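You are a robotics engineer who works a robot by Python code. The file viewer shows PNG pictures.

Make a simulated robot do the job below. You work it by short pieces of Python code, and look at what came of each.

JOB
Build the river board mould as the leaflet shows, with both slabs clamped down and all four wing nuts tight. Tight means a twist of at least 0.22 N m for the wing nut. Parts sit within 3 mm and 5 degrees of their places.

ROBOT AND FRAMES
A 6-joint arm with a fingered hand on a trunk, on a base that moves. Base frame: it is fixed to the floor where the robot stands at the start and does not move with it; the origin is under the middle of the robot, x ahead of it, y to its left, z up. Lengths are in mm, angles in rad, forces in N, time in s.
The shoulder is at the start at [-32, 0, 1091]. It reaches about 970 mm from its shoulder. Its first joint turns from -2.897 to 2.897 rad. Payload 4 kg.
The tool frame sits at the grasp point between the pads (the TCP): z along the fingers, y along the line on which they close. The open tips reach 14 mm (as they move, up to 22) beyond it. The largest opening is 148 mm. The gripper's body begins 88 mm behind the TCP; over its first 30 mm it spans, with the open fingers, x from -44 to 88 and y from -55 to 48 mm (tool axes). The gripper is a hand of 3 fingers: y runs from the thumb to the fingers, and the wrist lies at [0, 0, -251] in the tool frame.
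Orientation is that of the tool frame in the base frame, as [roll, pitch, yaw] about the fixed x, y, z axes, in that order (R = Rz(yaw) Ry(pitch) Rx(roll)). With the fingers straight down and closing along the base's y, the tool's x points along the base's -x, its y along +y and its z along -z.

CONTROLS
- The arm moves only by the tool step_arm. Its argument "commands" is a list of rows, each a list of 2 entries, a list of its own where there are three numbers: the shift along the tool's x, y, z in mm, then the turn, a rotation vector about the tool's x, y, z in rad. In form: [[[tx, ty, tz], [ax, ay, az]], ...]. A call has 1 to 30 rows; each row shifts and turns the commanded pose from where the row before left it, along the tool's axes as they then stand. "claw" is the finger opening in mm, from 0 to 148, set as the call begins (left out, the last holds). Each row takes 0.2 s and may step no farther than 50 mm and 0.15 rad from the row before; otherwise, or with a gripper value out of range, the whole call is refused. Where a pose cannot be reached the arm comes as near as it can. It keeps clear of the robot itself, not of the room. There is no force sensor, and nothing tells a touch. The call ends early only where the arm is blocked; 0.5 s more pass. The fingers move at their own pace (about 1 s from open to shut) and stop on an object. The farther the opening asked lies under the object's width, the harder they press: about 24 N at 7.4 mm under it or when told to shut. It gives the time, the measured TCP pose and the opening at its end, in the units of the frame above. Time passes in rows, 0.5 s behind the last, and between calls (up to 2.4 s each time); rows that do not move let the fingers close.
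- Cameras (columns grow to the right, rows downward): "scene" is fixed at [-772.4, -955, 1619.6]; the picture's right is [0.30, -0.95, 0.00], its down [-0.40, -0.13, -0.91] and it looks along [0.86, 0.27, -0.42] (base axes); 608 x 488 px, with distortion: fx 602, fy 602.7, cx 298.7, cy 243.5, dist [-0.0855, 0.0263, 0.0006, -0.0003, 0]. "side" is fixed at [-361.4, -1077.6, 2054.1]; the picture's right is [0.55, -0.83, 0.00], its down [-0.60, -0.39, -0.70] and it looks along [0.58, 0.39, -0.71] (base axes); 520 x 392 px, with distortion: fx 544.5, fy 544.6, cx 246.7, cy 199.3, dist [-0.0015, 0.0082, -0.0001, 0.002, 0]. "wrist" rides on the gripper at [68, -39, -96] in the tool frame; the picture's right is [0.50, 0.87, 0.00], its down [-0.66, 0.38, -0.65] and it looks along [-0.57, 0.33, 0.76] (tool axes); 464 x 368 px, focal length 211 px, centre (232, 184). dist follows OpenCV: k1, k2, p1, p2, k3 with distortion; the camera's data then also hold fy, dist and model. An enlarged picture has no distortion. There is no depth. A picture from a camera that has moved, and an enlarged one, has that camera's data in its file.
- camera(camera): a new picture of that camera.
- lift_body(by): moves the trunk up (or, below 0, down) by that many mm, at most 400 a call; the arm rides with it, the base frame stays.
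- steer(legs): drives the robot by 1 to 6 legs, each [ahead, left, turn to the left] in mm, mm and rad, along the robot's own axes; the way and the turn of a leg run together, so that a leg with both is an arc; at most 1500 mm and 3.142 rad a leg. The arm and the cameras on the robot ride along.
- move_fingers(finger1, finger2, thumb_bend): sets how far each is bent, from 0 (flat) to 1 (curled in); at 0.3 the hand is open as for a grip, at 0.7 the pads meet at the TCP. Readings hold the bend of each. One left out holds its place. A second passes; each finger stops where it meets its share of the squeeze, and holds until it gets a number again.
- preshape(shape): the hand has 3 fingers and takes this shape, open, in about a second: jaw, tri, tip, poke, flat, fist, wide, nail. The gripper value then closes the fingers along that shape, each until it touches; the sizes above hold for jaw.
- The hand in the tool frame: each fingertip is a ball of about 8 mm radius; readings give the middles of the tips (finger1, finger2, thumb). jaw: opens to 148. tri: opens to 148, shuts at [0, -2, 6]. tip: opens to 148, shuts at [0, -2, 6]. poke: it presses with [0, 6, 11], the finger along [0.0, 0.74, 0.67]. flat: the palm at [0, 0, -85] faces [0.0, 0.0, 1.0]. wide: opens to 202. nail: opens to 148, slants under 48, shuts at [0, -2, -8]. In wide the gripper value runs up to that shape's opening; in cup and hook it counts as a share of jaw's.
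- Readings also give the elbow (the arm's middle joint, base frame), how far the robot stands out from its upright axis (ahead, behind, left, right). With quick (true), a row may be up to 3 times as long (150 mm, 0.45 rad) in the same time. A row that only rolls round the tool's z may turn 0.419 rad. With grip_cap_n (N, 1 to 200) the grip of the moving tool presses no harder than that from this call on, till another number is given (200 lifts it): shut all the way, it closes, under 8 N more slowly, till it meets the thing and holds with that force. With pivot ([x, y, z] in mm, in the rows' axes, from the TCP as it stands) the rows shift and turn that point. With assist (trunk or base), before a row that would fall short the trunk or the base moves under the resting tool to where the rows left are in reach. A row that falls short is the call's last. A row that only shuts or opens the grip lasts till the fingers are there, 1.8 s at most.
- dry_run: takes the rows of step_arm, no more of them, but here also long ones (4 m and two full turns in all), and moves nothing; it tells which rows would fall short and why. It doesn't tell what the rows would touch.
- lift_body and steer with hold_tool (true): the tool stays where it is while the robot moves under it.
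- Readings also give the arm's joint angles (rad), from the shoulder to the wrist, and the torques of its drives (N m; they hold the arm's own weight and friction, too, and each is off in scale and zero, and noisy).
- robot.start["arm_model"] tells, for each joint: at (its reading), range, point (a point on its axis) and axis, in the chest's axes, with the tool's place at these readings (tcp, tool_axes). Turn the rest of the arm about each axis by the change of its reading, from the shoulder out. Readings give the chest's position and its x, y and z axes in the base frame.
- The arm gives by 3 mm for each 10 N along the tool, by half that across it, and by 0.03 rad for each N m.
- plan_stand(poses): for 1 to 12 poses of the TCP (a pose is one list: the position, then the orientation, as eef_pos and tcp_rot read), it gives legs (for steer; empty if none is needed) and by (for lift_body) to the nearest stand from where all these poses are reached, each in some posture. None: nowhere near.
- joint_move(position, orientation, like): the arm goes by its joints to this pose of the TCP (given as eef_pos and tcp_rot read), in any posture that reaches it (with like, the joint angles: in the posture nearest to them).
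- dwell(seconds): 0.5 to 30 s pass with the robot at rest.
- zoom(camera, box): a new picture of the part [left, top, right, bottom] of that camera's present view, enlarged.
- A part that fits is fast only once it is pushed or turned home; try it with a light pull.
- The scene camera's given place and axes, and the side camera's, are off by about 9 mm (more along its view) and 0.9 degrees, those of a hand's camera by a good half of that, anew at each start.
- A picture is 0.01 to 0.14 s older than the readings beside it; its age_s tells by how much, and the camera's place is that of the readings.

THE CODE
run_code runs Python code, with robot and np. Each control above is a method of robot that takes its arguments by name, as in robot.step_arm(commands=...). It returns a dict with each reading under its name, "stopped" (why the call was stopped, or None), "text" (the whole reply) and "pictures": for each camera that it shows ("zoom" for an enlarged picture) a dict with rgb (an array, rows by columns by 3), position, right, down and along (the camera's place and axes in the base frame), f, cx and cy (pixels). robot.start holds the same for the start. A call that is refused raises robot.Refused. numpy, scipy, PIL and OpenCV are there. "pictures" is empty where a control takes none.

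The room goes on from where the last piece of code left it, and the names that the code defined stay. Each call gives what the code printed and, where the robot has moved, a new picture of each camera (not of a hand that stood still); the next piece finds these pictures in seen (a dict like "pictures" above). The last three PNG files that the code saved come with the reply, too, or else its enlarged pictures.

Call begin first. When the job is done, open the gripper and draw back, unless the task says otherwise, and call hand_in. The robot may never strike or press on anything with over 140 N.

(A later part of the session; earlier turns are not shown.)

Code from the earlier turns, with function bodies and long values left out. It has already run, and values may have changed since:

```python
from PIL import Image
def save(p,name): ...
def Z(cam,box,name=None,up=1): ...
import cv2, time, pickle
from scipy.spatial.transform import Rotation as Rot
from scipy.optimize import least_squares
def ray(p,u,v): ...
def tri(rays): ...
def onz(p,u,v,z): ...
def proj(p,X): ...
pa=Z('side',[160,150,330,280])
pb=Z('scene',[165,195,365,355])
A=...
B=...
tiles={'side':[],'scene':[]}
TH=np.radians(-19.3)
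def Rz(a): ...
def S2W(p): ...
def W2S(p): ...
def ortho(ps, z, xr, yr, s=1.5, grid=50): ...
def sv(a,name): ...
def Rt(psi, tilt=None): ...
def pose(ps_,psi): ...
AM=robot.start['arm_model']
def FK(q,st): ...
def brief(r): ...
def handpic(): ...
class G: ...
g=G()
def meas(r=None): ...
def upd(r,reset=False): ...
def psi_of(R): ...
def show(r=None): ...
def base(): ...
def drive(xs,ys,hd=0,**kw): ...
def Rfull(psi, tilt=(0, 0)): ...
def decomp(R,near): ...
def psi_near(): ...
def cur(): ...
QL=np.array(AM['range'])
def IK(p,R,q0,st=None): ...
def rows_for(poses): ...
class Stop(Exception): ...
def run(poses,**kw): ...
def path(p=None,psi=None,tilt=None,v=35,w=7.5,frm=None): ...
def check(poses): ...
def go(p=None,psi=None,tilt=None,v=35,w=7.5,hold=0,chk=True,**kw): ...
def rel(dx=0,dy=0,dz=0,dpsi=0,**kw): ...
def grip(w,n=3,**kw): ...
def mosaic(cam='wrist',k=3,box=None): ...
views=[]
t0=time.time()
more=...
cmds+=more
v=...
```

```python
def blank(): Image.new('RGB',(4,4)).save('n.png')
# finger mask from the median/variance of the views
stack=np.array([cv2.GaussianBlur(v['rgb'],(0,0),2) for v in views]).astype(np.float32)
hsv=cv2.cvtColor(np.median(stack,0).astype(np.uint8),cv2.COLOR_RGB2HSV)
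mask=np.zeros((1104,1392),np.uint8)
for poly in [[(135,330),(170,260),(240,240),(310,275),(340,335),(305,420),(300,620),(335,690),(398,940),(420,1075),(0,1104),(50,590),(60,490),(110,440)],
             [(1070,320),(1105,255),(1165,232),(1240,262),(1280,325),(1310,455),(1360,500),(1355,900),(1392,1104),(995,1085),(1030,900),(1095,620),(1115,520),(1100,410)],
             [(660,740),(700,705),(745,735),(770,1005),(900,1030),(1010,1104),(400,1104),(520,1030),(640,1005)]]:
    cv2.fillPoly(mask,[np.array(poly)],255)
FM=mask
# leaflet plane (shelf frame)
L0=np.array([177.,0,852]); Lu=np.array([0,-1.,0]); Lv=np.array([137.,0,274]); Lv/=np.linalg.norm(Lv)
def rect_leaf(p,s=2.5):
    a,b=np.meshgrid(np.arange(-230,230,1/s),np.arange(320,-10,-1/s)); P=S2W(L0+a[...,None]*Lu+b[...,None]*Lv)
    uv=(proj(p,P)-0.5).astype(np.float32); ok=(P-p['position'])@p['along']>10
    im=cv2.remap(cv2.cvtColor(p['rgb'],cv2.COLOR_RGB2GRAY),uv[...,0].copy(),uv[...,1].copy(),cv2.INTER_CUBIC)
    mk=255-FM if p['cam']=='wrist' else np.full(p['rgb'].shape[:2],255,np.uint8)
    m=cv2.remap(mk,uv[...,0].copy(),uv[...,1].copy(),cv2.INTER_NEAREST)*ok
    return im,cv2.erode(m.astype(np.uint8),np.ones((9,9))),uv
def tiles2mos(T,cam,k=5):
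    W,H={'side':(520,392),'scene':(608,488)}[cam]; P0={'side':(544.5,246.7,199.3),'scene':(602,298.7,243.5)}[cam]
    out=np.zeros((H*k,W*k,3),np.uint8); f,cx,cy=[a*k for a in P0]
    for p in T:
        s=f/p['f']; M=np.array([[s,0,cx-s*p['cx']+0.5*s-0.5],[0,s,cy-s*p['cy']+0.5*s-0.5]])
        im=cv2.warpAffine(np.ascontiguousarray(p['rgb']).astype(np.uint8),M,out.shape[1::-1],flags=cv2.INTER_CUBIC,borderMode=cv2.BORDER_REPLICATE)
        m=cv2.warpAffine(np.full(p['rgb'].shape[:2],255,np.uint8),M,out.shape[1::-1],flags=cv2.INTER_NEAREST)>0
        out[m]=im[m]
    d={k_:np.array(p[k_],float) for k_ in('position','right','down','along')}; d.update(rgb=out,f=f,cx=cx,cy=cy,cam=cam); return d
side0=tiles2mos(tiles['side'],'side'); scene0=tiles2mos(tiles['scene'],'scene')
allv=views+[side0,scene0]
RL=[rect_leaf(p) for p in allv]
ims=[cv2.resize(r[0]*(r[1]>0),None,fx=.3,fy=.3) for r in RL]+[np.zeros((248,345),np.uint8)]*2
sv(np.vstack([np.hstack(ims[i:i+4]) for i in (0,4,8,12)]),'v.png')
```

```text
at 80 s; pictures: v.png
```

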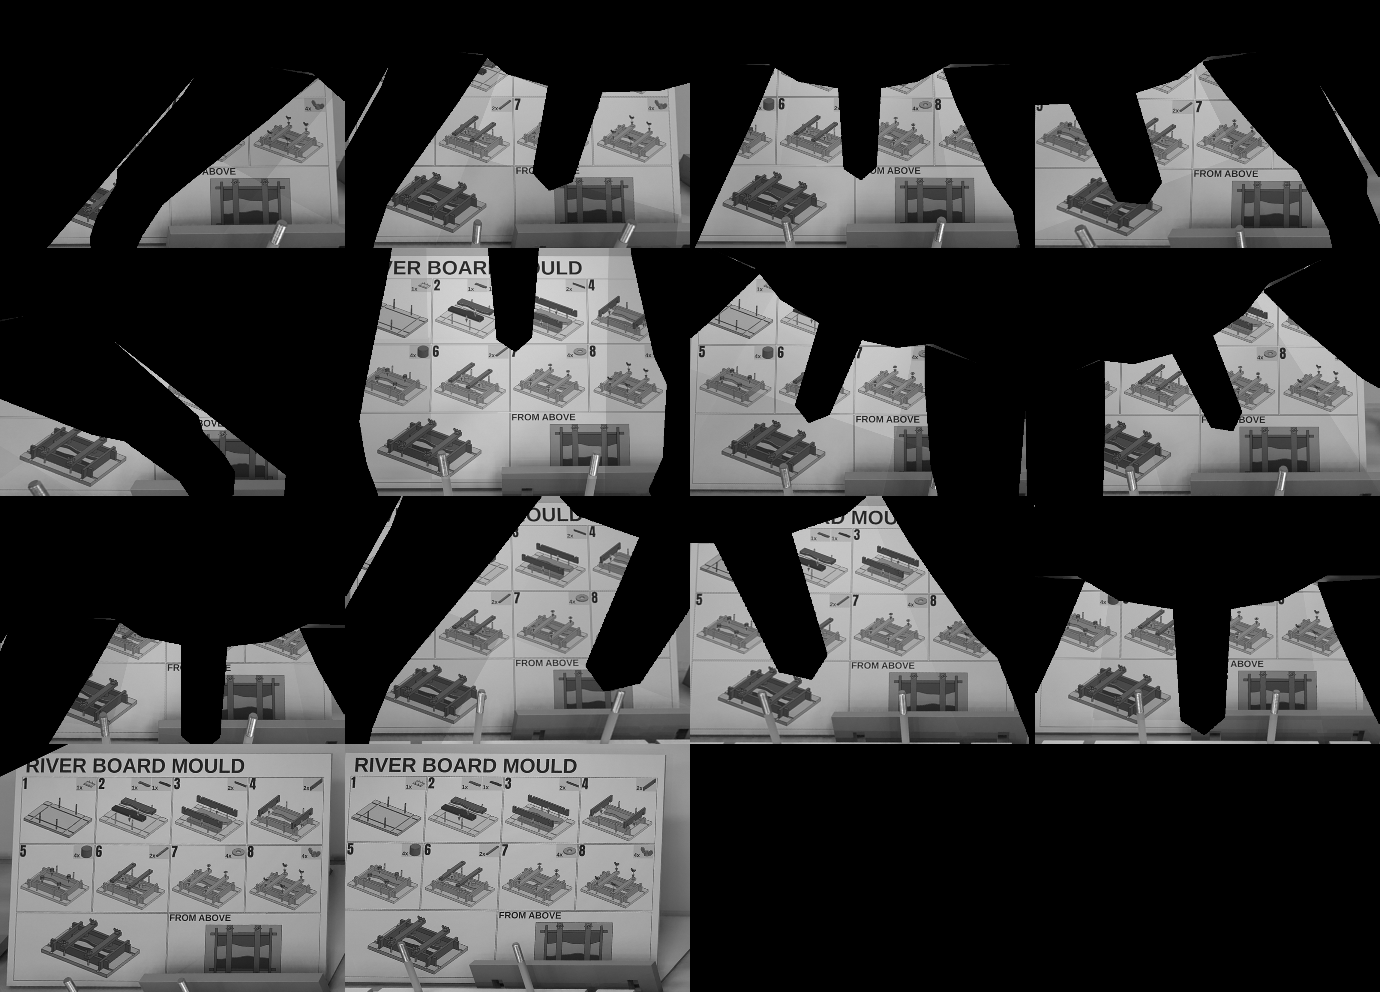

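```python
from scipy.sparse import lil_matrix
sift=cv2.SIFT_create(4000)
ref,refm,refuv=RL[-1]
refm=refm.copy(); refm[690:]=0; refm[640:,130:270]=0; refm[650:,540:640]=0; refm[:,1040:]=0
k0,d0=sift.detectAndCompute(ref,refm)
cor=cv2.goodFeaturesToTrack(ref,220,0.03,22,mask=refm,blockSize=7)
def nrm(a):
    a=a.astype(np.float32); a=cv2.GaussianBlur(a,(0,0),1.0); m=cv2.GaussianBlur(a,(0,0),8); s=np.sqrt(cv2.GaussianBlur((a-m)**2,(0,0),12))+4
    return np.clip(128+45*(a-m)/s,0,255).astype(np.uint8)
obs=[]
for i,(im,m,uv) in enumerate(RL):
    k1,d1=sift.detectAndCompute(im,m)
    ms=[a for a,b in cv2.BFMatcher().knnMatch(d0,d1,k=2) if a.distance<0.85*b.distance and np.hypot(*(np.array(k0[a.queryIdx].pt)-k1[a.trainIdx].pt))<90]
    H,inl=cv2.findHomography(np.float32([k0[a.queryIdx].pt for a in ms]),np.float32([k1[a.trainIdx].pt for a in ms]),cv2.RANSAC,2)
    w=cv2.warpPerspective(im,H,ref.shape[::-1],flags=cv2.INTER_CUBIC|cv2.WARP_INVERSE_MAP); wm=cv2.erode(cv2.warpPerspective(m,H,ref.shape[::-1],flags=cv2.INTER_NEAREST|cv2.WARP_INVERSE_MAP),np.ones((21,21)))
    c1,st_,err=cv2.calcOpticalFlowPyrLK(nrm(ref),nrm(w),cor,None,winSize=(25,25),maxLevel=1)
    n=0
    for j in range(len(cor)):
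        x,y=c1[j,0]
        if st_[j] and err[j]<12 and np.hypot(*(c1[j,0]-cor[j,0]))<3 and wm[int(cor[j,0,1]),int(cor[j,0,0])]:
            q=H@[x,y,1]; q=q[:2]/q[2]
            P=S2W(L0+(-230+q[0]/2.5)*Lu+(320-q[1]/2.5)*Lv); obs.append((i,j,*proj(allv[i],P))); n+=1
    print(i,inl.sum(),n,end=' | ')
obs=np.array(obs); cnt=np.bincount(obs[:,1].astype(int)); obs=obs[cnt[obs[:,1].astype(int)]>=4]
ids,inv=np.unique(obs[:,1].astype(int),return_inverse=True); obs[:,1]=inv
X0=np.array([S2W(L0+(-230+cor[j,0,0]/2.5)*Lu+(320-cor[j,0,1]/2.5)*Lv) for j in ids]); print(len(X0),len(obs))
def camR(p):
    U,_,Vt=np.linalg.svd(np.array([p['right'],p['down'],p['along']]).T); return U@Vt
HE0t=np.mean([v['tR'].T@(v['position']-v['tp']) for v in views],0); HE0R=Rot.from_matrix([v['tR'].T@camR(v) for v in views]).mean().as_matrix(); print(HE0t)
NV=len(allv)
def cams_of(x): return [(allv[i]['position']+x[6*i:6*i+3],Rot.from_rotvec(x[6*i+3:6*i+6]/1000).as_matrix()@camR(allv[i])) for i in range(NV)]
def prj(C,R,p,X):
    Y=(X-C)@R; return np.stack([p['cx']+p['f']*Y[...,0]/Y[...,2],p['cy']+p['f']*Y[...,1]/Y[...,2]],-1)
def priors(cs,he):
    Ht=HE0t+he[:3]; HR=Rot.from_rotvec(he[3:6]/1000).as_matrix()@HE0R; out=[]
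    for i,(C,R) in enumerate(cs):
        v=allv[i]
        if v['cam']=='wrist':
            tR=R@HR.T; tp=C-tR@Ht
            tR2=camR(v)@HE0R.T; tp2=v['position']-tR2@HE0t
            out+=[(tp-v['tp'])/0.8,(tp-tp2)/0.8,Rot.from_matrix(tR@v['tR'].T).as_rotvec()/0.0015,Rot.from_matrix(tR@tR2.T).as_rotvec()/0.0015]
        else: out+=[(C-v['position'])/10,Rot.from_matrix(R@camR(v).T).as_rotvec()/0.016]
    out+=[he[:3]/5,he[3:6]/9]
    return np.concatenate(out)
oi=obs[:,0].astype(int); oj=obs[:,1].astype(int)
def res1(x):
    cs=cams_of(x); he=x[6*NV:6*NV+6]; X=X0+x[6*NV+6:].reshape(-1,3); r=np.zeros((len(obs),2))
    for i in range(NV):
        m=oi==i; r[m]=prj(*cs[i],allv[i],X[oj[m]])-obs[m,2:]
    return np.r_[r.ravel()/0.5,priors(cs,he)]
x=np.zeros(6*NV+6+X0.size); t0=time.time()
s=least_squares(res1,x,max_nfev=12,loss='soft_l1',f_scale=2); x1=s.x; print(time.time()-t0)
print('rms px',np.sqrt(np.mean(s.fun[:2*len(obs)]**2))*.5,'he',x1[6*NV:6*NV+6]); print(x1[:6*NV].reshape(-1,6)); print(np.std(s.fun[2*len(obs):2*len(obs)+144].reshape(12,4,3),axis=(0,2)))
blank()
```

```text
0 196 30 | 1 374 60 | 2 461 63 | 3 343 50 | 4 73 13 | 5 771 174 | 6 497 74 | 7 417 72 | 8 205 18 | 9 391 100 | 10 457 115 | 11 361 63 | 12 1035 218 | 13 3674 220 | 163 1119
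[ 66.83 -39.07 -96.3 ]
60.22078776359558
rms px 5.713655338849588 he [ 0.39  0.88  0.38 -0.14  0.2  -0.3 ]
[[ 4.35  5.18 -3.1   1.64 -0.04  2.13]
 [ 4.92 10.16 -3.47  2.76 -0.1   3.38]
 [ 3.4  10.53 -1.32  2.15 -0.31  3.11]
 [ 2.26  3.99  1.36  0.58 -0.76  0.84]
 [ 1.6   0.55  1.87  0.4  -0.87 -0.16]
 [ 3.56 10.13 -2.82  2.89 -0.1   3.01]
 [ 2.42  9.31 -1.06  1.84 -0.15  2.72]
 [ 5.27 10.48 -0.79  2.08 -0.69  3.54]
 [ 1.11  3.   -0.27  0.76 -0.21  0.92]
 [ 4.63 10.13 -4.53  2.58  0.84  4.53]
 [ 1.06  5.86 -1.29  0.79  0.46  2.36]
 [ 1.19  8.77 -3.44  2.02  1.08  3.72]
 [-0.28  4.43  1.78  6.61 -2.09  4.84]
 [-0.01 -0.16  0.08 -0.69 -0.15  0.09]]
[5.42 5.17 1.26 0.91]
at 80 s; pictures: none, as the robot has not moved
```

```python
def GN(f,x,it=8,rob=None,eps=1e-3,verbose=False):
    x=x.copy()
    for k in range(it):
        r=f(x); J=np.empty((len(r),len(x)))
        for j in range(len(x)):
            d=x.copy(); d[j]+=eps; J[:,j]=(f(d)-r)/eps
        w=np.ones(len(r))
        if rob is not None: w[:rob[0]]=1/np.sqrt(1+(r[:rob[0]]/rob[1](k))**2)
        A=(J*w[:,None]); Hh=A.T@A+1e-7*np.eye(len(x)); dx=-np.linalg.solve(Hh,A.T@(r*w)); x+=dx
        if verbose: print(k,np.median(abs(r)),abs(dx).max())
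        if abs(dx).max()<0.005 and k>2: break
    return x,f(x),np.linalg.inv(Hh)
t0=time.time()
x1,r1,cov=GN(res1,np.zeros(6*NV+6+X0.size),6,(2*len(obs),lambda k:[1e3,30,4,2,2,2][k]),verbose=True); print(time.time()-t0)
print('rms px',np.sqrt(np.mean(r1[:2*len(obs)]**2))*.5,'he',x1[6*NV:6*NV+6],np.sqrt(np.diag(cov))[6*NV:6*NV+6]); print(x1[:6*NV].reshape(-1,6)); print(np.std(r1[2*len(obs):2*len(obs)+144].reshape(12,4,3),axis=(0,2)))
def setcam(p,C,R):
    q=dict(p); q.update(position=C,right=R[:,0],down=R[:,1],along=R[:,2]); return q
cv_=[setcam(p,*c) for p,c in zip(allv,cams_of(x1))]
sv(np.vstack([np.hstack([ortho([cv_[i]],873,(-150,160),(-210,210),1.8) for i in ii]) for ii in ((2,11),(12,13))]),'v.png')
```

```text
0 26.654906064395448 25.579980573451817
1 0.5921345176363388 4.923186931283554
2 0.0837156858411845 0.02244720224775718
3 0.08298990778746429 0.009684395345131063
4 0.08277439324149327 0.0003891638724455644
18.233519554138184
rms px 0.0659570153141272 he [ 2.52 -1.04 -2.99  8.27  3.12  9.61] [0.44 0.41 0.76 0.93 0.76 1.48]
[[ -0.28   1.94   3.24   5.44   7.2   -9.28]
 [ -1.83   1.52   2.88   2.86   9.11 -10.3 ]
 [ -3.23   1.92   2.49  -2.86   8.59  -9.4 ]
 [ -3.05  -1.11   3.55  -8.44   3.79 -10.72]
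 [ -1.91  -1.44   2.74  -9.29  -1.07  -9.26]
 [ -2.86   1.45   2.02   1.39   5.91 -11.5 ]
 [ -2.12  -0.21   3.81  -2.96  11.7   -5.82]
 [ -2.18   2.01   1.75  -4.32   3.92 -11.5 ]
 [ -2.17   1.27   3.56  -3.27   8.74  -7.01]
 [ -2.31   1.94   2.28   5.34   6.87 -10.63]
 [ -4.45   1.45   2.93  -4.55   3.55 -11.67]
 [ -3.51   1.     2.03  -2.67   8.39  -8.44]
 [  6.92  -0.32  -1.98   8.86   4.52   2.97]
 [  8.97   5.16  -4.89  -6.7   -1.61  -2.52]]
[0.81 0.78 0.59 0.47]
at 80 s; pictures: v.png
```

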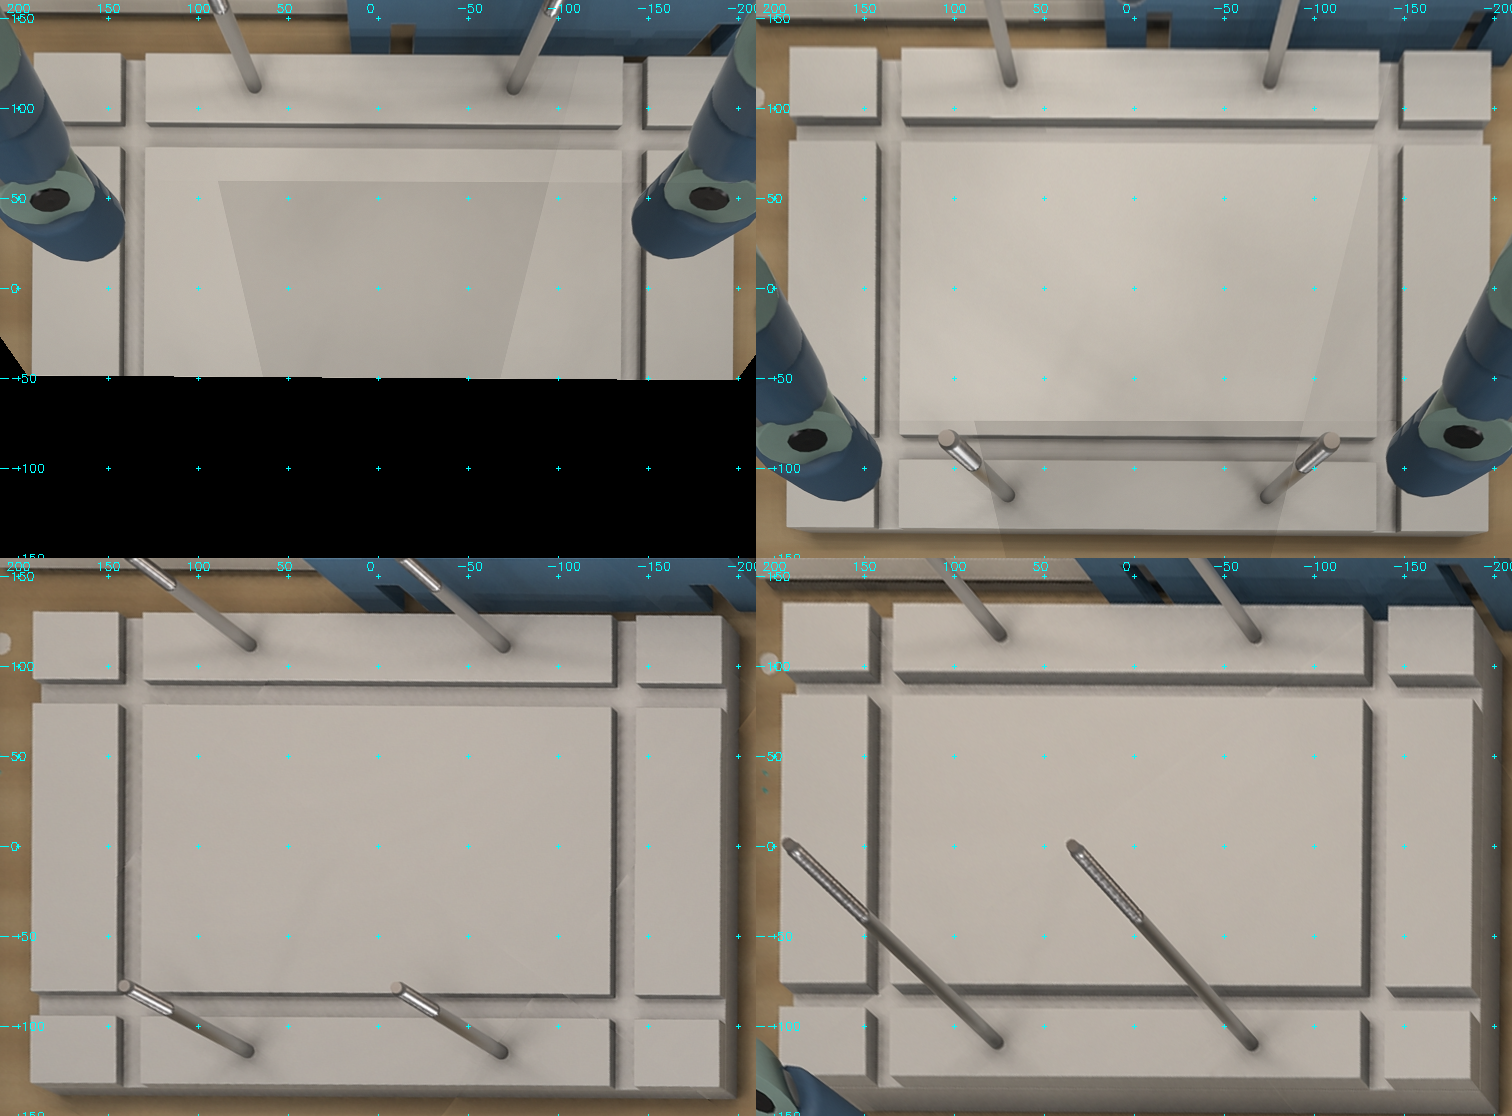

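```python
from scipy.ndimage import map_coordinates, gaussian_filter1d
def op(i,j,u,v,s=1.8): return S2W([160-(v-558*j)/s,210-(u-756*i)/s,873])
for pts in [[(2,0,0,147,123),(11,1,0,902,117),(12,0,1,143,681),(13,1,1,893,672)],[(2,0,0,621,126),(11,1,0,1378,121),(12,0,1,612,683),(13,1,1,1364,674)],[(11,1,0,901,435),(12,0,1,141,992),(13,1,1,891,984)]]:
    x_,e=tri([(cv_[k]['position'],(op(i,j,u,v)-cv_[k]['position'])/np.linalg.norm(op(i,j,u,v)-cv_[k]['position'])) for k,i,j,u,v in pts]); print(W2S(x_),np.array(e))
# mould model: [cx,cy,yaw(mrad),z, ax1,ax2,ax3, ay1,ay2,ay3]
M0=np.array([-3.,-2,-4,877,79,93,130,129.5,143,190.5])
def edge_samples(step=8):
    L=[]
    for ax in (0,1):
        o=4+3*(1-ax)
        for k,sg in ((0,1),(1,-1),(2,1)):
            for side in (1,-1):
                for t in np.r_[np.arange(-M0[o]+6,M0[o]-5,step),np.arange(M0[o+1]+6,M0[o+2]-5,step),-np.arange(M0[o+1]+6,M0[o+2]-5,step)]:
                    L.append((ax,4+3*ax+k,side,sg*side,t))
    return np.array(L)
ES=edge_samples()
def epts(M,E):
    ax=E[:,0].astype(int); d=M[E[:,1].astype(int)]*E[:,2]; P=np.zeros((len(E),3)); n=np.zeros((len(E),3)); i=np.arange(len(E))
    P[i,ax]=d; P[i,1-ax]=E[:,4]; n[i,ax]=E[:,3]; Q=Rz(M[2]/1000)
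    return S2W(P@Q.T+[M[0],M[1],M[3]]),n@(Rz(TH)@Q).T
def find_edges(p,P,n,w,sign=-1,thr=6,mask=None,img=None,sig=2):
    gr=img if img is not None else p['rgb'][...,2].astype(np.float32); ts=np.arange(-w-0.6,w+0.61,0.1); tg=np.cross(n,[0,0,1])
    prof=0; ok=np.ones(len(P),bool); H_,W_=gr.shape
    for a in (-1.5,-0.75,0,0.75,1.5):
        Q=P[:,None]+ts[None,:,None]*n[:,None]+a*tg[:,None]; uv=proj(p,Q)-0.5
        ok&=((uv[...,0]>2)&(uv[...,0]<W_-3)&(uv[...,1]>2)&(uv[...,1]<H_-3)&((Q-p['position'])@p['along']>10)).all(1)
        prof=prof+map_coordinates(gr,[uv[...,1],uv[...,0]],order=1)/5
        if mask is not None: ok&=map_coordinates(mask,[uv[...,1],uv[...,0]],order=0).max(1)==0
    d=sign*gaussian_filter1d(prof,sig,axis=1,order=1)*10; k=d[:,6:-6].argmax(1)+6; i=np.arange(len(P))
    ok&=(d[i,k]>thr)&(k>6)&(k<len(ts)-7)
    den=d[i,k-1]-2*d[i,k]+d[i,k+1]; t=ts[k]+0.05*(d[i,k-1]-d[i,k+1])/np.where(den<-1e-9,den,-1e9)
    return ok,proj(p,P+t[:,None]*n),t
def edge_res(C,R,p,uv,P,n):
    d=np.c_[(uv[:,0]-p['cx'])/p['f'],(uv[:,1]-p['cy'])/p['f'],np.ones(len(uv))]@R.T
    Q=C+d*((P[:,2]-C[2])/d[:,2])[:,None]
    return ((Q-P)*n).sum(1)
x2=np.r_[x1,M0]
for w in (3,1.2,0.8):
    cv_=[setcam(p,*c) for p,c in zip(allv,cams_of(x2))]; EO=[]
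    for p in cv_:
        ok,uv,t=find_edges(p,*epts(x2[-10:],ES),w,mask=FM if p['cam']=='wrist' else None,thr=12); EO.append((ES[ok],uv[ok]))
    ne=sum(len(e[0]) for e in EO)
    def res2(x):
        cs=cams_of(x); return np.r_[np.concatenate([edge_res(*cs[i],allv[i],EO[i][1],*epts(x[-10:],EO[i][0]))/0.3 for i in range(NV)]),res1(x[:-10])]
    x2,r2,cov=GN(res2,x2,4,(ne+2*len(obs),lambda k:[3,1.5,1,1][k]))
    print(w,ne,np.median(abs(r2[:ne]))*.3,np.median(abs(r2[ne:ne+2*len(obs)]))*.5,x2[-10:])
print('he',x2[6*NV:6*NV+6],np.sqrt(np.diag(cov))[6*NV:6*NV+6]); print(x2[6*12:6*NV].reshape(-1,6)); print(np.sqrt(np.diag(cov))[-10:])
cv_=[setcam(p,*c) for p,c in zip(allv,cams_of(x2))]
HEt=HE0t+x2[6*NV:6*NV+3]; HER=Rot.from_rotvec(x2[6*NV+3:6*NV+6]/1000).as_matrix()@HE0R
for v,c in zip(cv_[:12],cmds):
    tR=camR(v)@HER.T; tp=v['position']-tR@HEt; Rc=Rfull(c[1],c[2])
    print('true-cmd',(tp-S2W(c[0]))@Rz(TH),1000*Rot.from_matrix(tR@Rc.T).as_rotvec()@Rz(TH),' true-meas',(tp-v['tp'])@Rz(TH),1000*Rot.from_matrix(tR@v['tR'].T).as_rotvec()@Rz(TH))
```

```text
[ 88.22 125.65 878.61] [0.37 0.21 0.06 0.38]
[  87.77 -132.89  877.47] [0.44 0.16 0.08 0.43]
[-83.99 126.64 878.62] [0.23 0.2  0.33]
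3 3657 0.06472237391079182 0.04443589532428405 [ -4.55  -2.47  -5.22 878.49  79.36  92.74 130.17 129.45 142.83 190.23]
1.2 3652 0.06423328883746172 0.044639827584546765 [ -4.56  -2.46  -5.27 878.47  79.37  92.75 130.19 129.46 142.85 190.25]
0.8 3660 0.06427085820575895 0.04463346077295682 [ -4.56  -2.46  -5.27 878.47  79.37  92.75 130.19 129.46 142.85 190.25]
he [ 2.19 -1.16 -2.91  8.06  3.72  8.56] [0.4  0.35 0.73 0.33 0.34 1.21]
[[ 9.49  0.42 -3.2   9.16  5.26  3.34]
 [11.5   5.64 -7.92 -7.02 -2.78 -1.82]]
[0.3  0.29 1.21 0.81 0.19 0.22 0.31 0.31 0.34 0.46]
true-cmd [1.38 1.1  1.61] [-0.62  2.15  3.4 ]  true-meas [-0.34  1.77  0.41] [-1.61 -1.44 -0.65]
true-cmd [1.11 0.63 3.37] [-0.8  -2.85  0.39]  true-meas [ 0.14 -0.22 -0.03] [ 0.14 -0.47 -1.06]
true-cmd [2.13 0.24 2.32] [-0.61 -5.36  2.92]  true-meas [ 0.44 -0.05  0.52] [-0.36  0.27  1.06]
true-cmd [ 1.54 -0.27  2.28] [-1.3  -4.86 -1.52]  true-meas [0.63 0.93 0.48] [ 0.56 -0.47  1.77]
true-cmd [ 0.89 -0.13  2.15] [ 0.39 -5.82 -0.2 ]  true-meas [ 0.73 -0.35  0.65] [ 1.56  1.8  -0.95]
true-cmd [1.64 0.7  2.96] [-0.02 -5.56  0.96]  true-meas [ 0.39  1.09 -0.14] [0.06 0.67 0.19]
true-cmd [1.82 0.66 2.59] [ 5.7  -4.71  2.84]  true-meas [-0.23 -0.16 -1.51] [ 0.29 -0.22 -0.6 ]
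true-cmd [1.96 0.28 2.4 ] [ 2.03 -6.75  4.05]  true-meas [ 0.09  0.34 -0.2 ] [-1.78  1.41  1.5 ]
true-cmd [0.73 0.13 1.53] [ 0.24 -5.45 -3.26]  true-meas [0.21 0.49 0.03] [-0.42  1.21 -0.8 ]
true-cmd [0.83 1.2  1.46] [-4.6   0.33  3.79]  true-meas [ 1.06  0.06 -0.44] [ 1.14  0.18 -1.  ]
true-cmd [ 1.24 -0.48  0.72] [ 1.39 -1.59  0.55]  true-meas [ 0.23 -1.96 -0.58] [-0.15  1.61  0.88]
true-cmd [0.37 0.48 1.23] [-1.61 -1.9   5.24]  true-meas [ 0.06 -0.1   0.93] [-2.5  -0.24 -0.61]
at 80 s; pictures: none, as the robot has not moved
```

```python
M=x2[-10:].copy(); C0=S2W([M[0],M[1],0]); TH=TH+M[2]/1000; M[:3]=0; ZB=M[3]
CAL={'side':(cv_[12]['position'],camR(cv_[12])),'scene':(cv_[13]['position'],camR(cv_[13]))}
side0,scene0=cv_[12],cv_[13]
print(C0,np.degrees(TH))
def fix(p,cam):
    q=dict(p); q['cam']=cam
    if cam in CAL: return setcam(q,*CAL[cam])
    return q
def crop(p,c,half,size=500,pts=None,segs=None):
    # square crop round the shelf-frame point c; returns picture dict
    cw=S2W(c); uv=proj(p,cw); d=(cw-p['position'])@p['along']; hp=half*p['f']/d; s=size/2/hp
    Mx=np.array([[s,0,size/2-s*uv[0]+0.5*s-0.5],[0,s,size/2-s*uv[1]+0.5*s-0.5]])
    im=cv2.warpAffine(p['rgb'],Mx,(size,size),flags=cv2.INTER_CUBIC)
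    q=dict(p); q.update(rgb=im,f=p['f']*s,cx=size/2+s*(p['cx']-uv[0]),cy=size/2+s*(p['cy']-uv[1]))
    return q
def draw(p,segs=(),pts=(),col=(0,255,0)):
    im=p['rgb'].copy()
    for a,b in segs:
        a,b=S2W(a),S2W(b)
        if min((a-p['position'])@p['along'],(b-p['position'])@p['along'])<5: continue
        u=(proj(p,np.array([a,b]))-0.5)*16
        if abs(u).max()<1e7: cv2.line(im,tuple(int(k) for k in u[0]),tuple(int(k) for k in u[1]),col,1,cv2.LINE_AA,4)
    for a in pts:
        u=proj(p,S2W(a))-0.5; cv2.drawMarker(im,tuple(int(round(k)) for k in u),col,cv2.MARKER_CROSS,7,1)
    return im
cA=crop(side0,[80,385,880],230,900); cB=crop(scene0,[80,385,880],230,900)
sv(np.hstack([cA['rgb'][130:760],cB['rgb'][130:760]]),'v.png')
cC=crop(side0,[100,-380,880],260,900); cD=crop(scene0,[100,-380,880],260,900)
sv(np.hstack([cC['rgb'][100:850],cD['rgb'][100:850]]),'v2.png')
```

```text
[ 546.89 -424.82    0.  ] -19.60196780576273
at 80 s; pictures: v.png, v2.png
```

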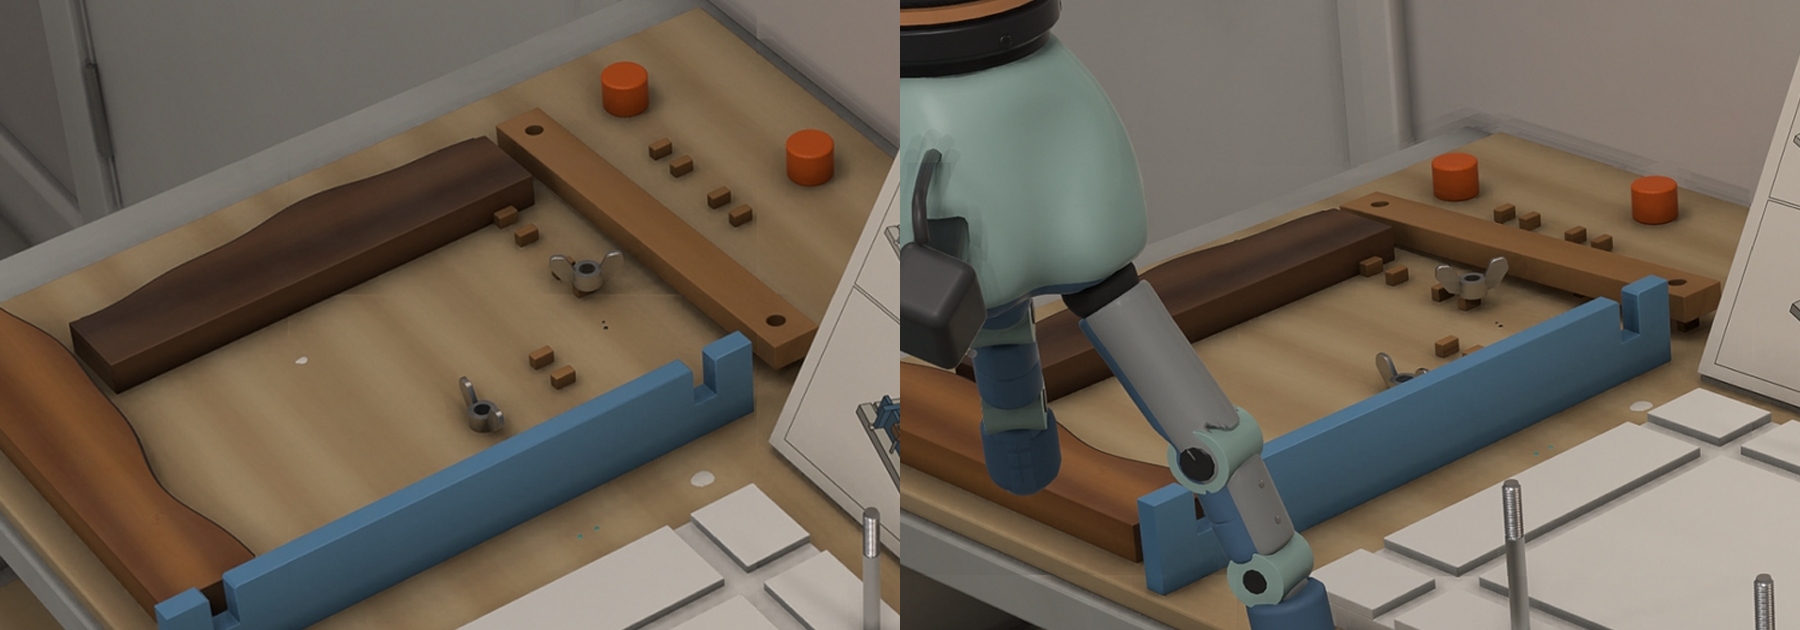

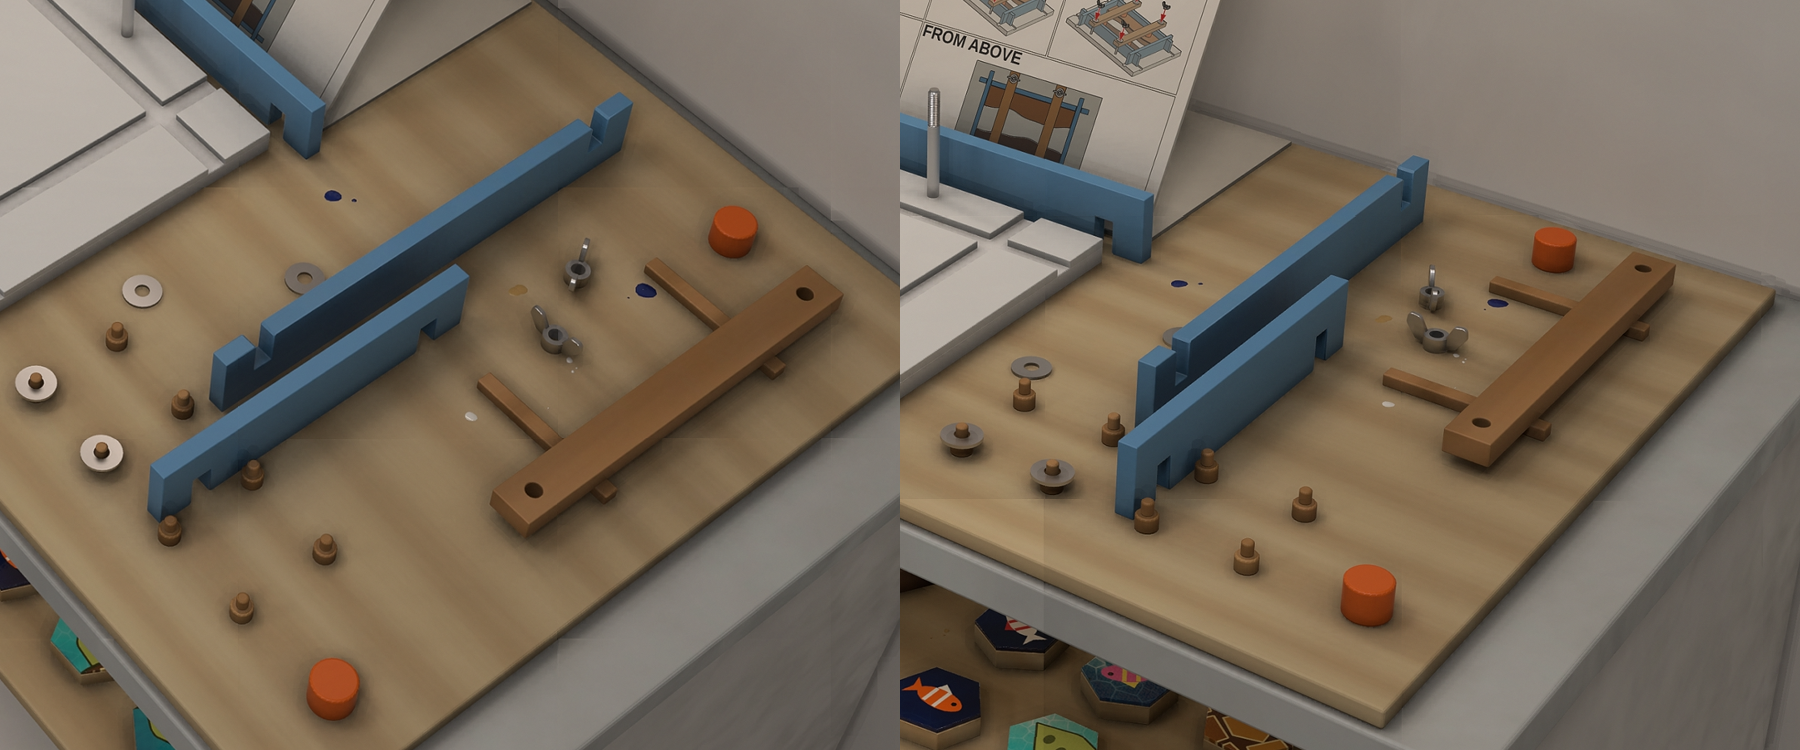

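```python
def T2(n,pa,pb,a,b,oy,ox=900):
    x_,e=tri([ray(pa,a[0],a[1]+oy),ray(pb,b[0]-ox,b[1]+oy)]); print('%-14s'%n,W2S(x_),'%.2f'%e[0]); return W2S(x_)
for n,a,b in [('spacer1 top',(624,75),(1454,163)),('spacer2 top',(810,143),(1654,186)),('barL h1',(534,130),(1380,204)),('barL h2',(776,320),(1676,282)),('barL c top',(779,347),(1685,297)),('barL c bot',(778,369),(1683,320)),
  ('nut1 top',(587,269),(1472,278)),('nut2 top',(482,410),(1404,379)),('wallL top far',(752,343),(1668,283)),('wallL bot far',(753,409),(1670,359)),('wallL top near',(169,615),(1154,503)),('dark far top',(533,177),(1393,226)),('dark far bot',(534,203),(1394,256)),('spot',(703,479),(1641,406)),('stud',(871,513),(1764,578))][:-1]:
    T2(n,cA,cB,a,b,130)
for n,a,b in [('spacer3 top',(734,221),(1555,237)),('spacer4 top',(333,676),(1369,579)),('barR h1',(534,490),(1481,423)),('barR h2',(805,294),(1643,268)),('barR c top',(527,518),(1490,446)),('barR c bot',(526,537),(1489,468)),('barR c2',(491,494),(1443,433)),('barR c3',(843,292),(1675,264)),
  ('nut3 top',(578,270),(1432,290)),('nut4 top',(554,334),(1436,333)),('wash1',(142,290),(1031,367)),('wash2 peg',(35,376),(962,426)),('wash3 peg',(101,446),(1052,463)),('wallR n top',(226,364),(1152,364)),('wallR n top2',(213,353),(1138,360)),('wallR f top',(633,102),(1429,159)),('wallR f bot',(622,151),(1423,219)),('wallB n top',(163,479),(1132,447)),('wallB n top2',(149,466),(1117,441)),('wallB f top',(469,275),(1348,281)),('wallB f bot',(461,323),(1343,342)),('wallB notch',(421,331),(1316,337)),('wallB notch2',(436,319),(1329,328)),('wallA r top',(311,112),(1145,201)),('wallA r top2',(325,103),(1153,195)),('wallA r bot',(307,158),(1143,263)),('spot',(333,196),(1179,284)),('spot',(646,290),(1497,303)),('spot',(470,416),(1388,404))]:
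    T2(n,cC,cD,a,b,100)
for a,b in zip(A[:8],B[:8]):
    print(W2S(tri([ray(fix(pa,'side'),a[0]/2,a[1]/2),ray(fix(pb,'scene'),b[0]/1.8,b[1]/1.8)])[0]))
sv(ortho([side0],882,(-190,260),(200,580),2.5),'v.png')
```

```text
spacer1 top    [272.67 509.03 879.37] 0.22
spacer2 top    [316.99 395.86 879.04] 0.35
barL h1        [206.52 499.1  877.15] 0.25
barL h2        [207.02 276.22 887.37] 0.11
barL c top     [195.75 258.89 886.92] 0.61
barL c bot     [193.58 258.13 874.69] 1.25
nut1 top       [160.1  378.9  878.62] 0.06
nut2 top       [ 59.75 324.84 870.71] 0.02
wallL top far  [175.25 251.76 903.64] 0.18
wallL bot far  [174.09 251.41 861.94] 0.05
wallL top near [-154.28  252.62  906.08] 0.23
dark far top   [178.82 458.06 882.6 ] 0.22
dark far bot   [178.71 459.07 864.88] 0.17
spot           [123.42 223.69 861.43] 0.14
spacer3 top    [ 303.26 -415.    880.93] 0.49
spacer4 top    [ -95.42 -494.62  880.44] 0.60
barR h1        [  67.54 -477.59  883.85] 0.24
barR h2        [ 290.68 -478.2   884.94] 0.15
barR c top     [  53.34 -488.45  881.11] 1.23
barR c bot     [  51.18 -491.25  868.86] 0.29
barR c2        [  47.83 -464.68  882.28] 0.19
barR c3        [ 310.85 -490.35  883.29] 0.18
nut3 top       [ 206.75 -379.92  872.77] 0.36
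nut4 top       [ 161.27 -404.83  872.26] 0.07
wash1          [  -5.01 -229.12  862.96] 0.12
wash2 peg      [-101.38 -249.11  878.08] 0.38
wash3 peg      [-100.96 -308.8   877.43] 0.12
wallR n top    [ -24.26 -322.91  907.6 ] 0.83
wallR n top2   [ -24.82 -313.34  907.29] 0.07
wallR f top    [ 305.45 -324.57  907.31] 0.05
wallR f bot    [ 303.72 -326.29  864.77] 0.75
wallB n top    [-100.93 -359.43  906.64] 1.18
wallB n top2   [-101.83 -349.72  907.4 ] 0.29
wallB f top    [ 130.86 -359.69  905.25] 0.15
wallB f bot    [ 127.42 -362.7   866.28] 0.74
wallB notch    [  92.87 -361.89  885.22] 0.58
wallB notch2   [ 105.39 -362.38  886.16] 0.44
wallA r top    [ 142.3  -211.32  907.13] 0.53
wallA r top2   [ 155.34 -209.49  905.38] 0.14
wallA r bot    [ 144.22 -211.12  862.49] 0.48
spot           [ 137.02 -242.69  861.  ] 0.03
spot           [ 236.24 -410.02  861.13] 0.12
spot           [  87.5  -412.46  861.97] 0.17
[112.03  70.1  953.93]
[111.09 -70.59 954.39]
[-112.08   70.06  954.47]
[-113.23  -71.07  955.08]
[111.83  69.56 879.  ]
[110.95 -71.35 879.97]
[-113.02   69.41  879.7 ]
[-113.07  -71.31  880.23]
at 80 s; pictures: v.png
```

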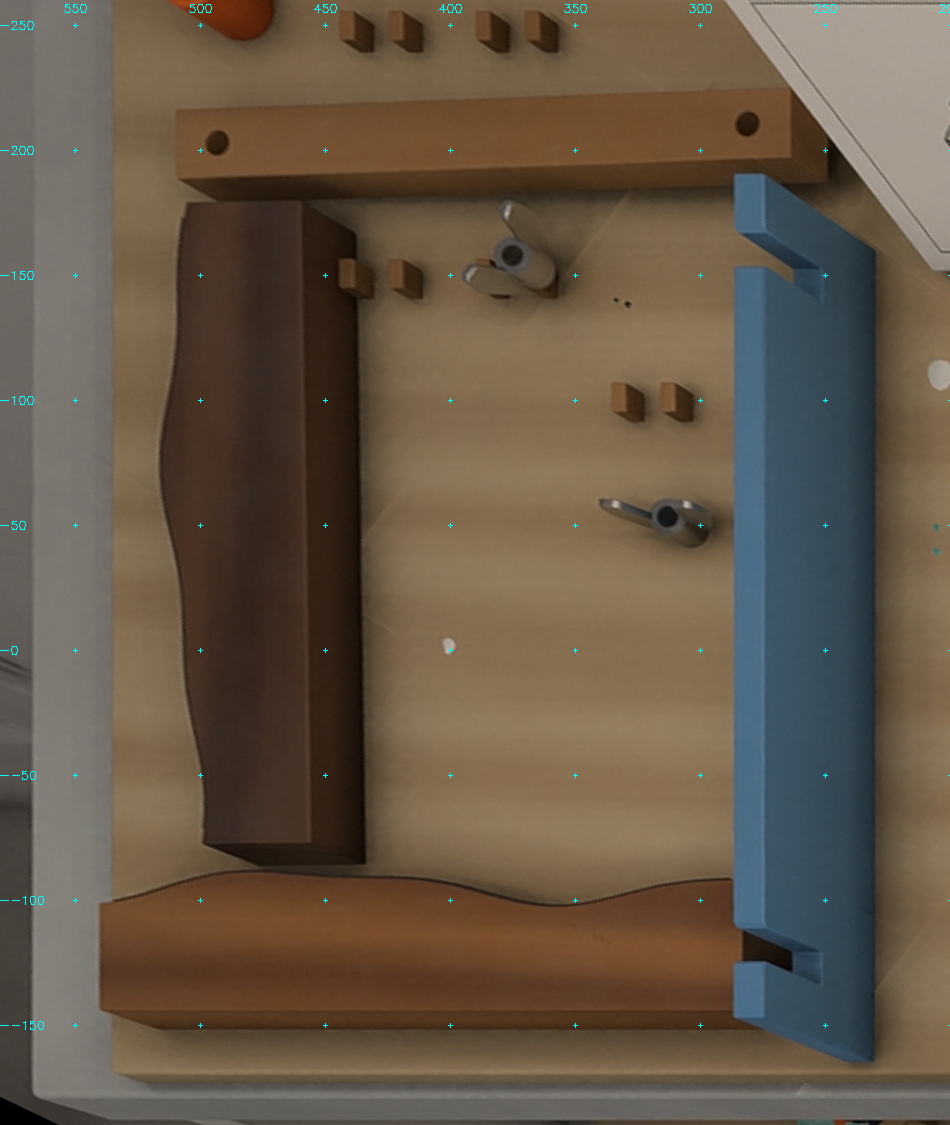

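```python
HEt_=HEt.copy()
def wcam(p):
    # wrist picture with the calibrated mount; tool pose = mean of the two readings
    tR2=camR(p)@HE0R.T; tp2=p['position']-tR2@HE0t; tp1,tR1=meas()
    tR=Rot.from_matrix([tR1,tR2]).mean().as_matrix(); tp=(tp1+tp2)/2
    q=setcam(p,tp+tR@HEt,tR@HER); q.update(tp=tp,tR=tR,cam='wrist'); return q
def W(k=3,box=None): return wcam(mosaic('wrist',k,box))
# leaflet plane from the adjusted points
XL=W2S(X0+x2[6*NV+6:-10].reshape(-1,3)); c=XL.mean(0); nL=np.linalg.svd(XL-c)[2][2]; nL*=-np.sign(nL[0])
Lv=np.array([0,0,1.])-nL*nL[2]; Lv/=np.linalg.norm(Lv); Lu=np.cross(Lv,nL); L0=c+Lv*(861-c[2])/Lv[2]; L0=L0+Lu*(-L0[1]/Lu[1]); print(L0,Lu,Lv)
def leaf(p,ar,br,s):
    a,b=np.meshgrid(np.arange(ar[0],ar[1],1/s),np.arange(br[1],br[0],-1/s)); P=S2W(L0+a[...,None]*Lu+b[...,None]*Lv)
    uv=(proj(p,P)-0.5).astype(np.float32); return cv2.remap(p['rgb'],uv[...,0].copy(),uv[...,1].copy(),cv2.INTER_CUBIC)
go([70,-100,1000],60,(8,0),hold=2); vA=W(6,(140,110,330,260))
go([70,100,1000],60,(8,0),hold=2); vB=W(6,(130,110,340,260))
sv(leaf(vA,(30,165),(0,105),9),'v.png'); sv(leaf(vB,(-180,-30),(0,105),9),'v2.png')
```

```text
[157.94   0.   861.  ] [-0. -1.  0.] [ 0.5  -0.    0.87]
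at 84 s; pictures: scene, wrist, side, v.png, v2.png
```

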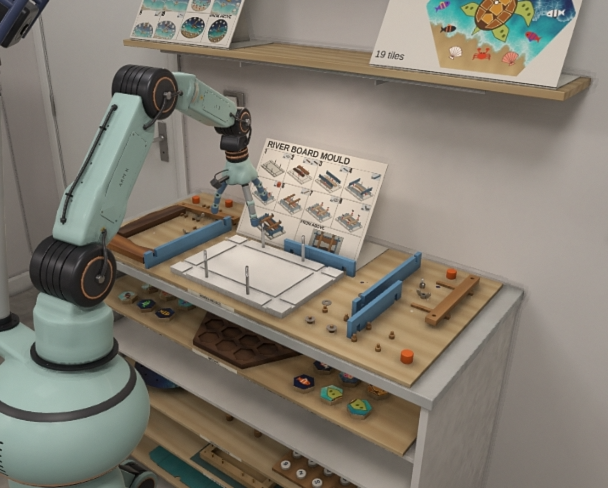

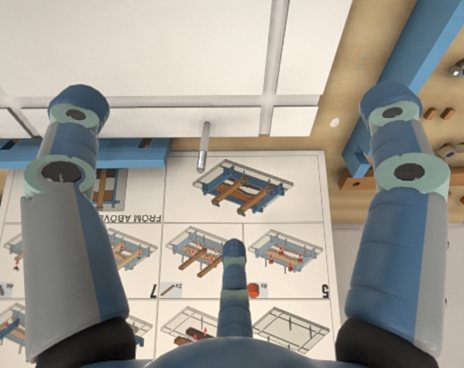

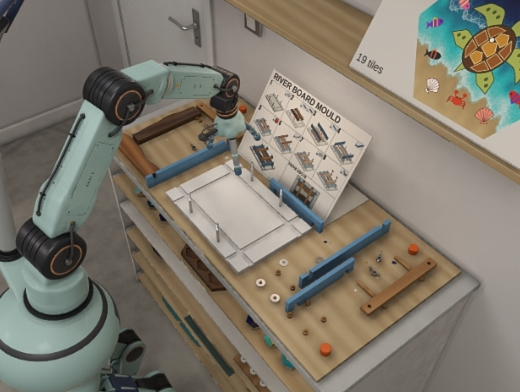

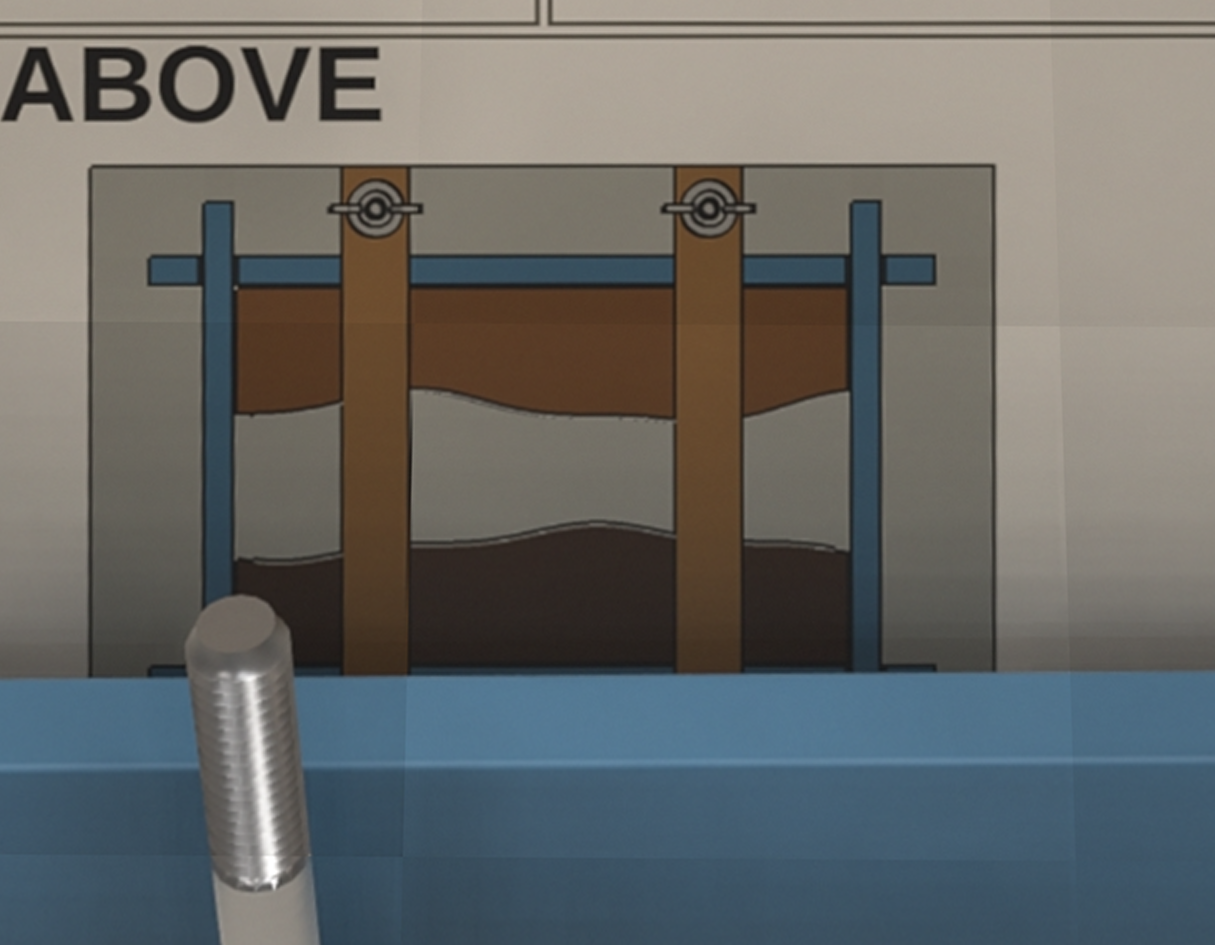

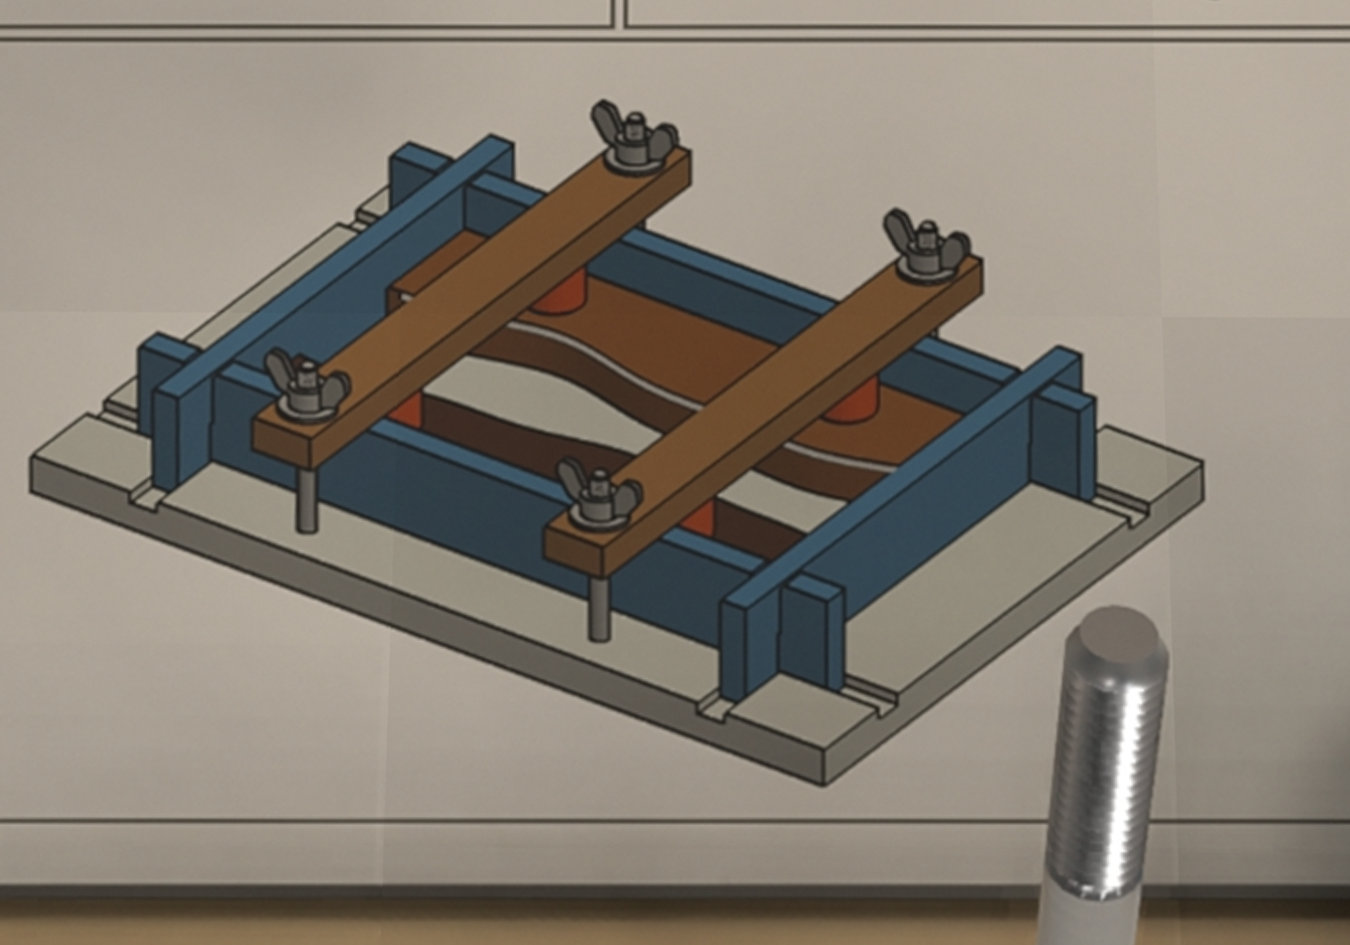

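```python
go([95,150,1040],60,(14,0),hold=2); vC=W(6,(150,120,320,240))
go([95,60,1040],60,(14,0),hold=2); vD=W(6,(150,120,320,240))
sv(leaf(vC,(-210,-100),(100,195),11),'v.png'); sv(leaf(vD,(-108,2),(100,195),11),'v2.png')
go([-20,100,1030],60,(0,0))
```

```text
at 87 s; pictures: scene, wrist, side, v.png, v2.png
```

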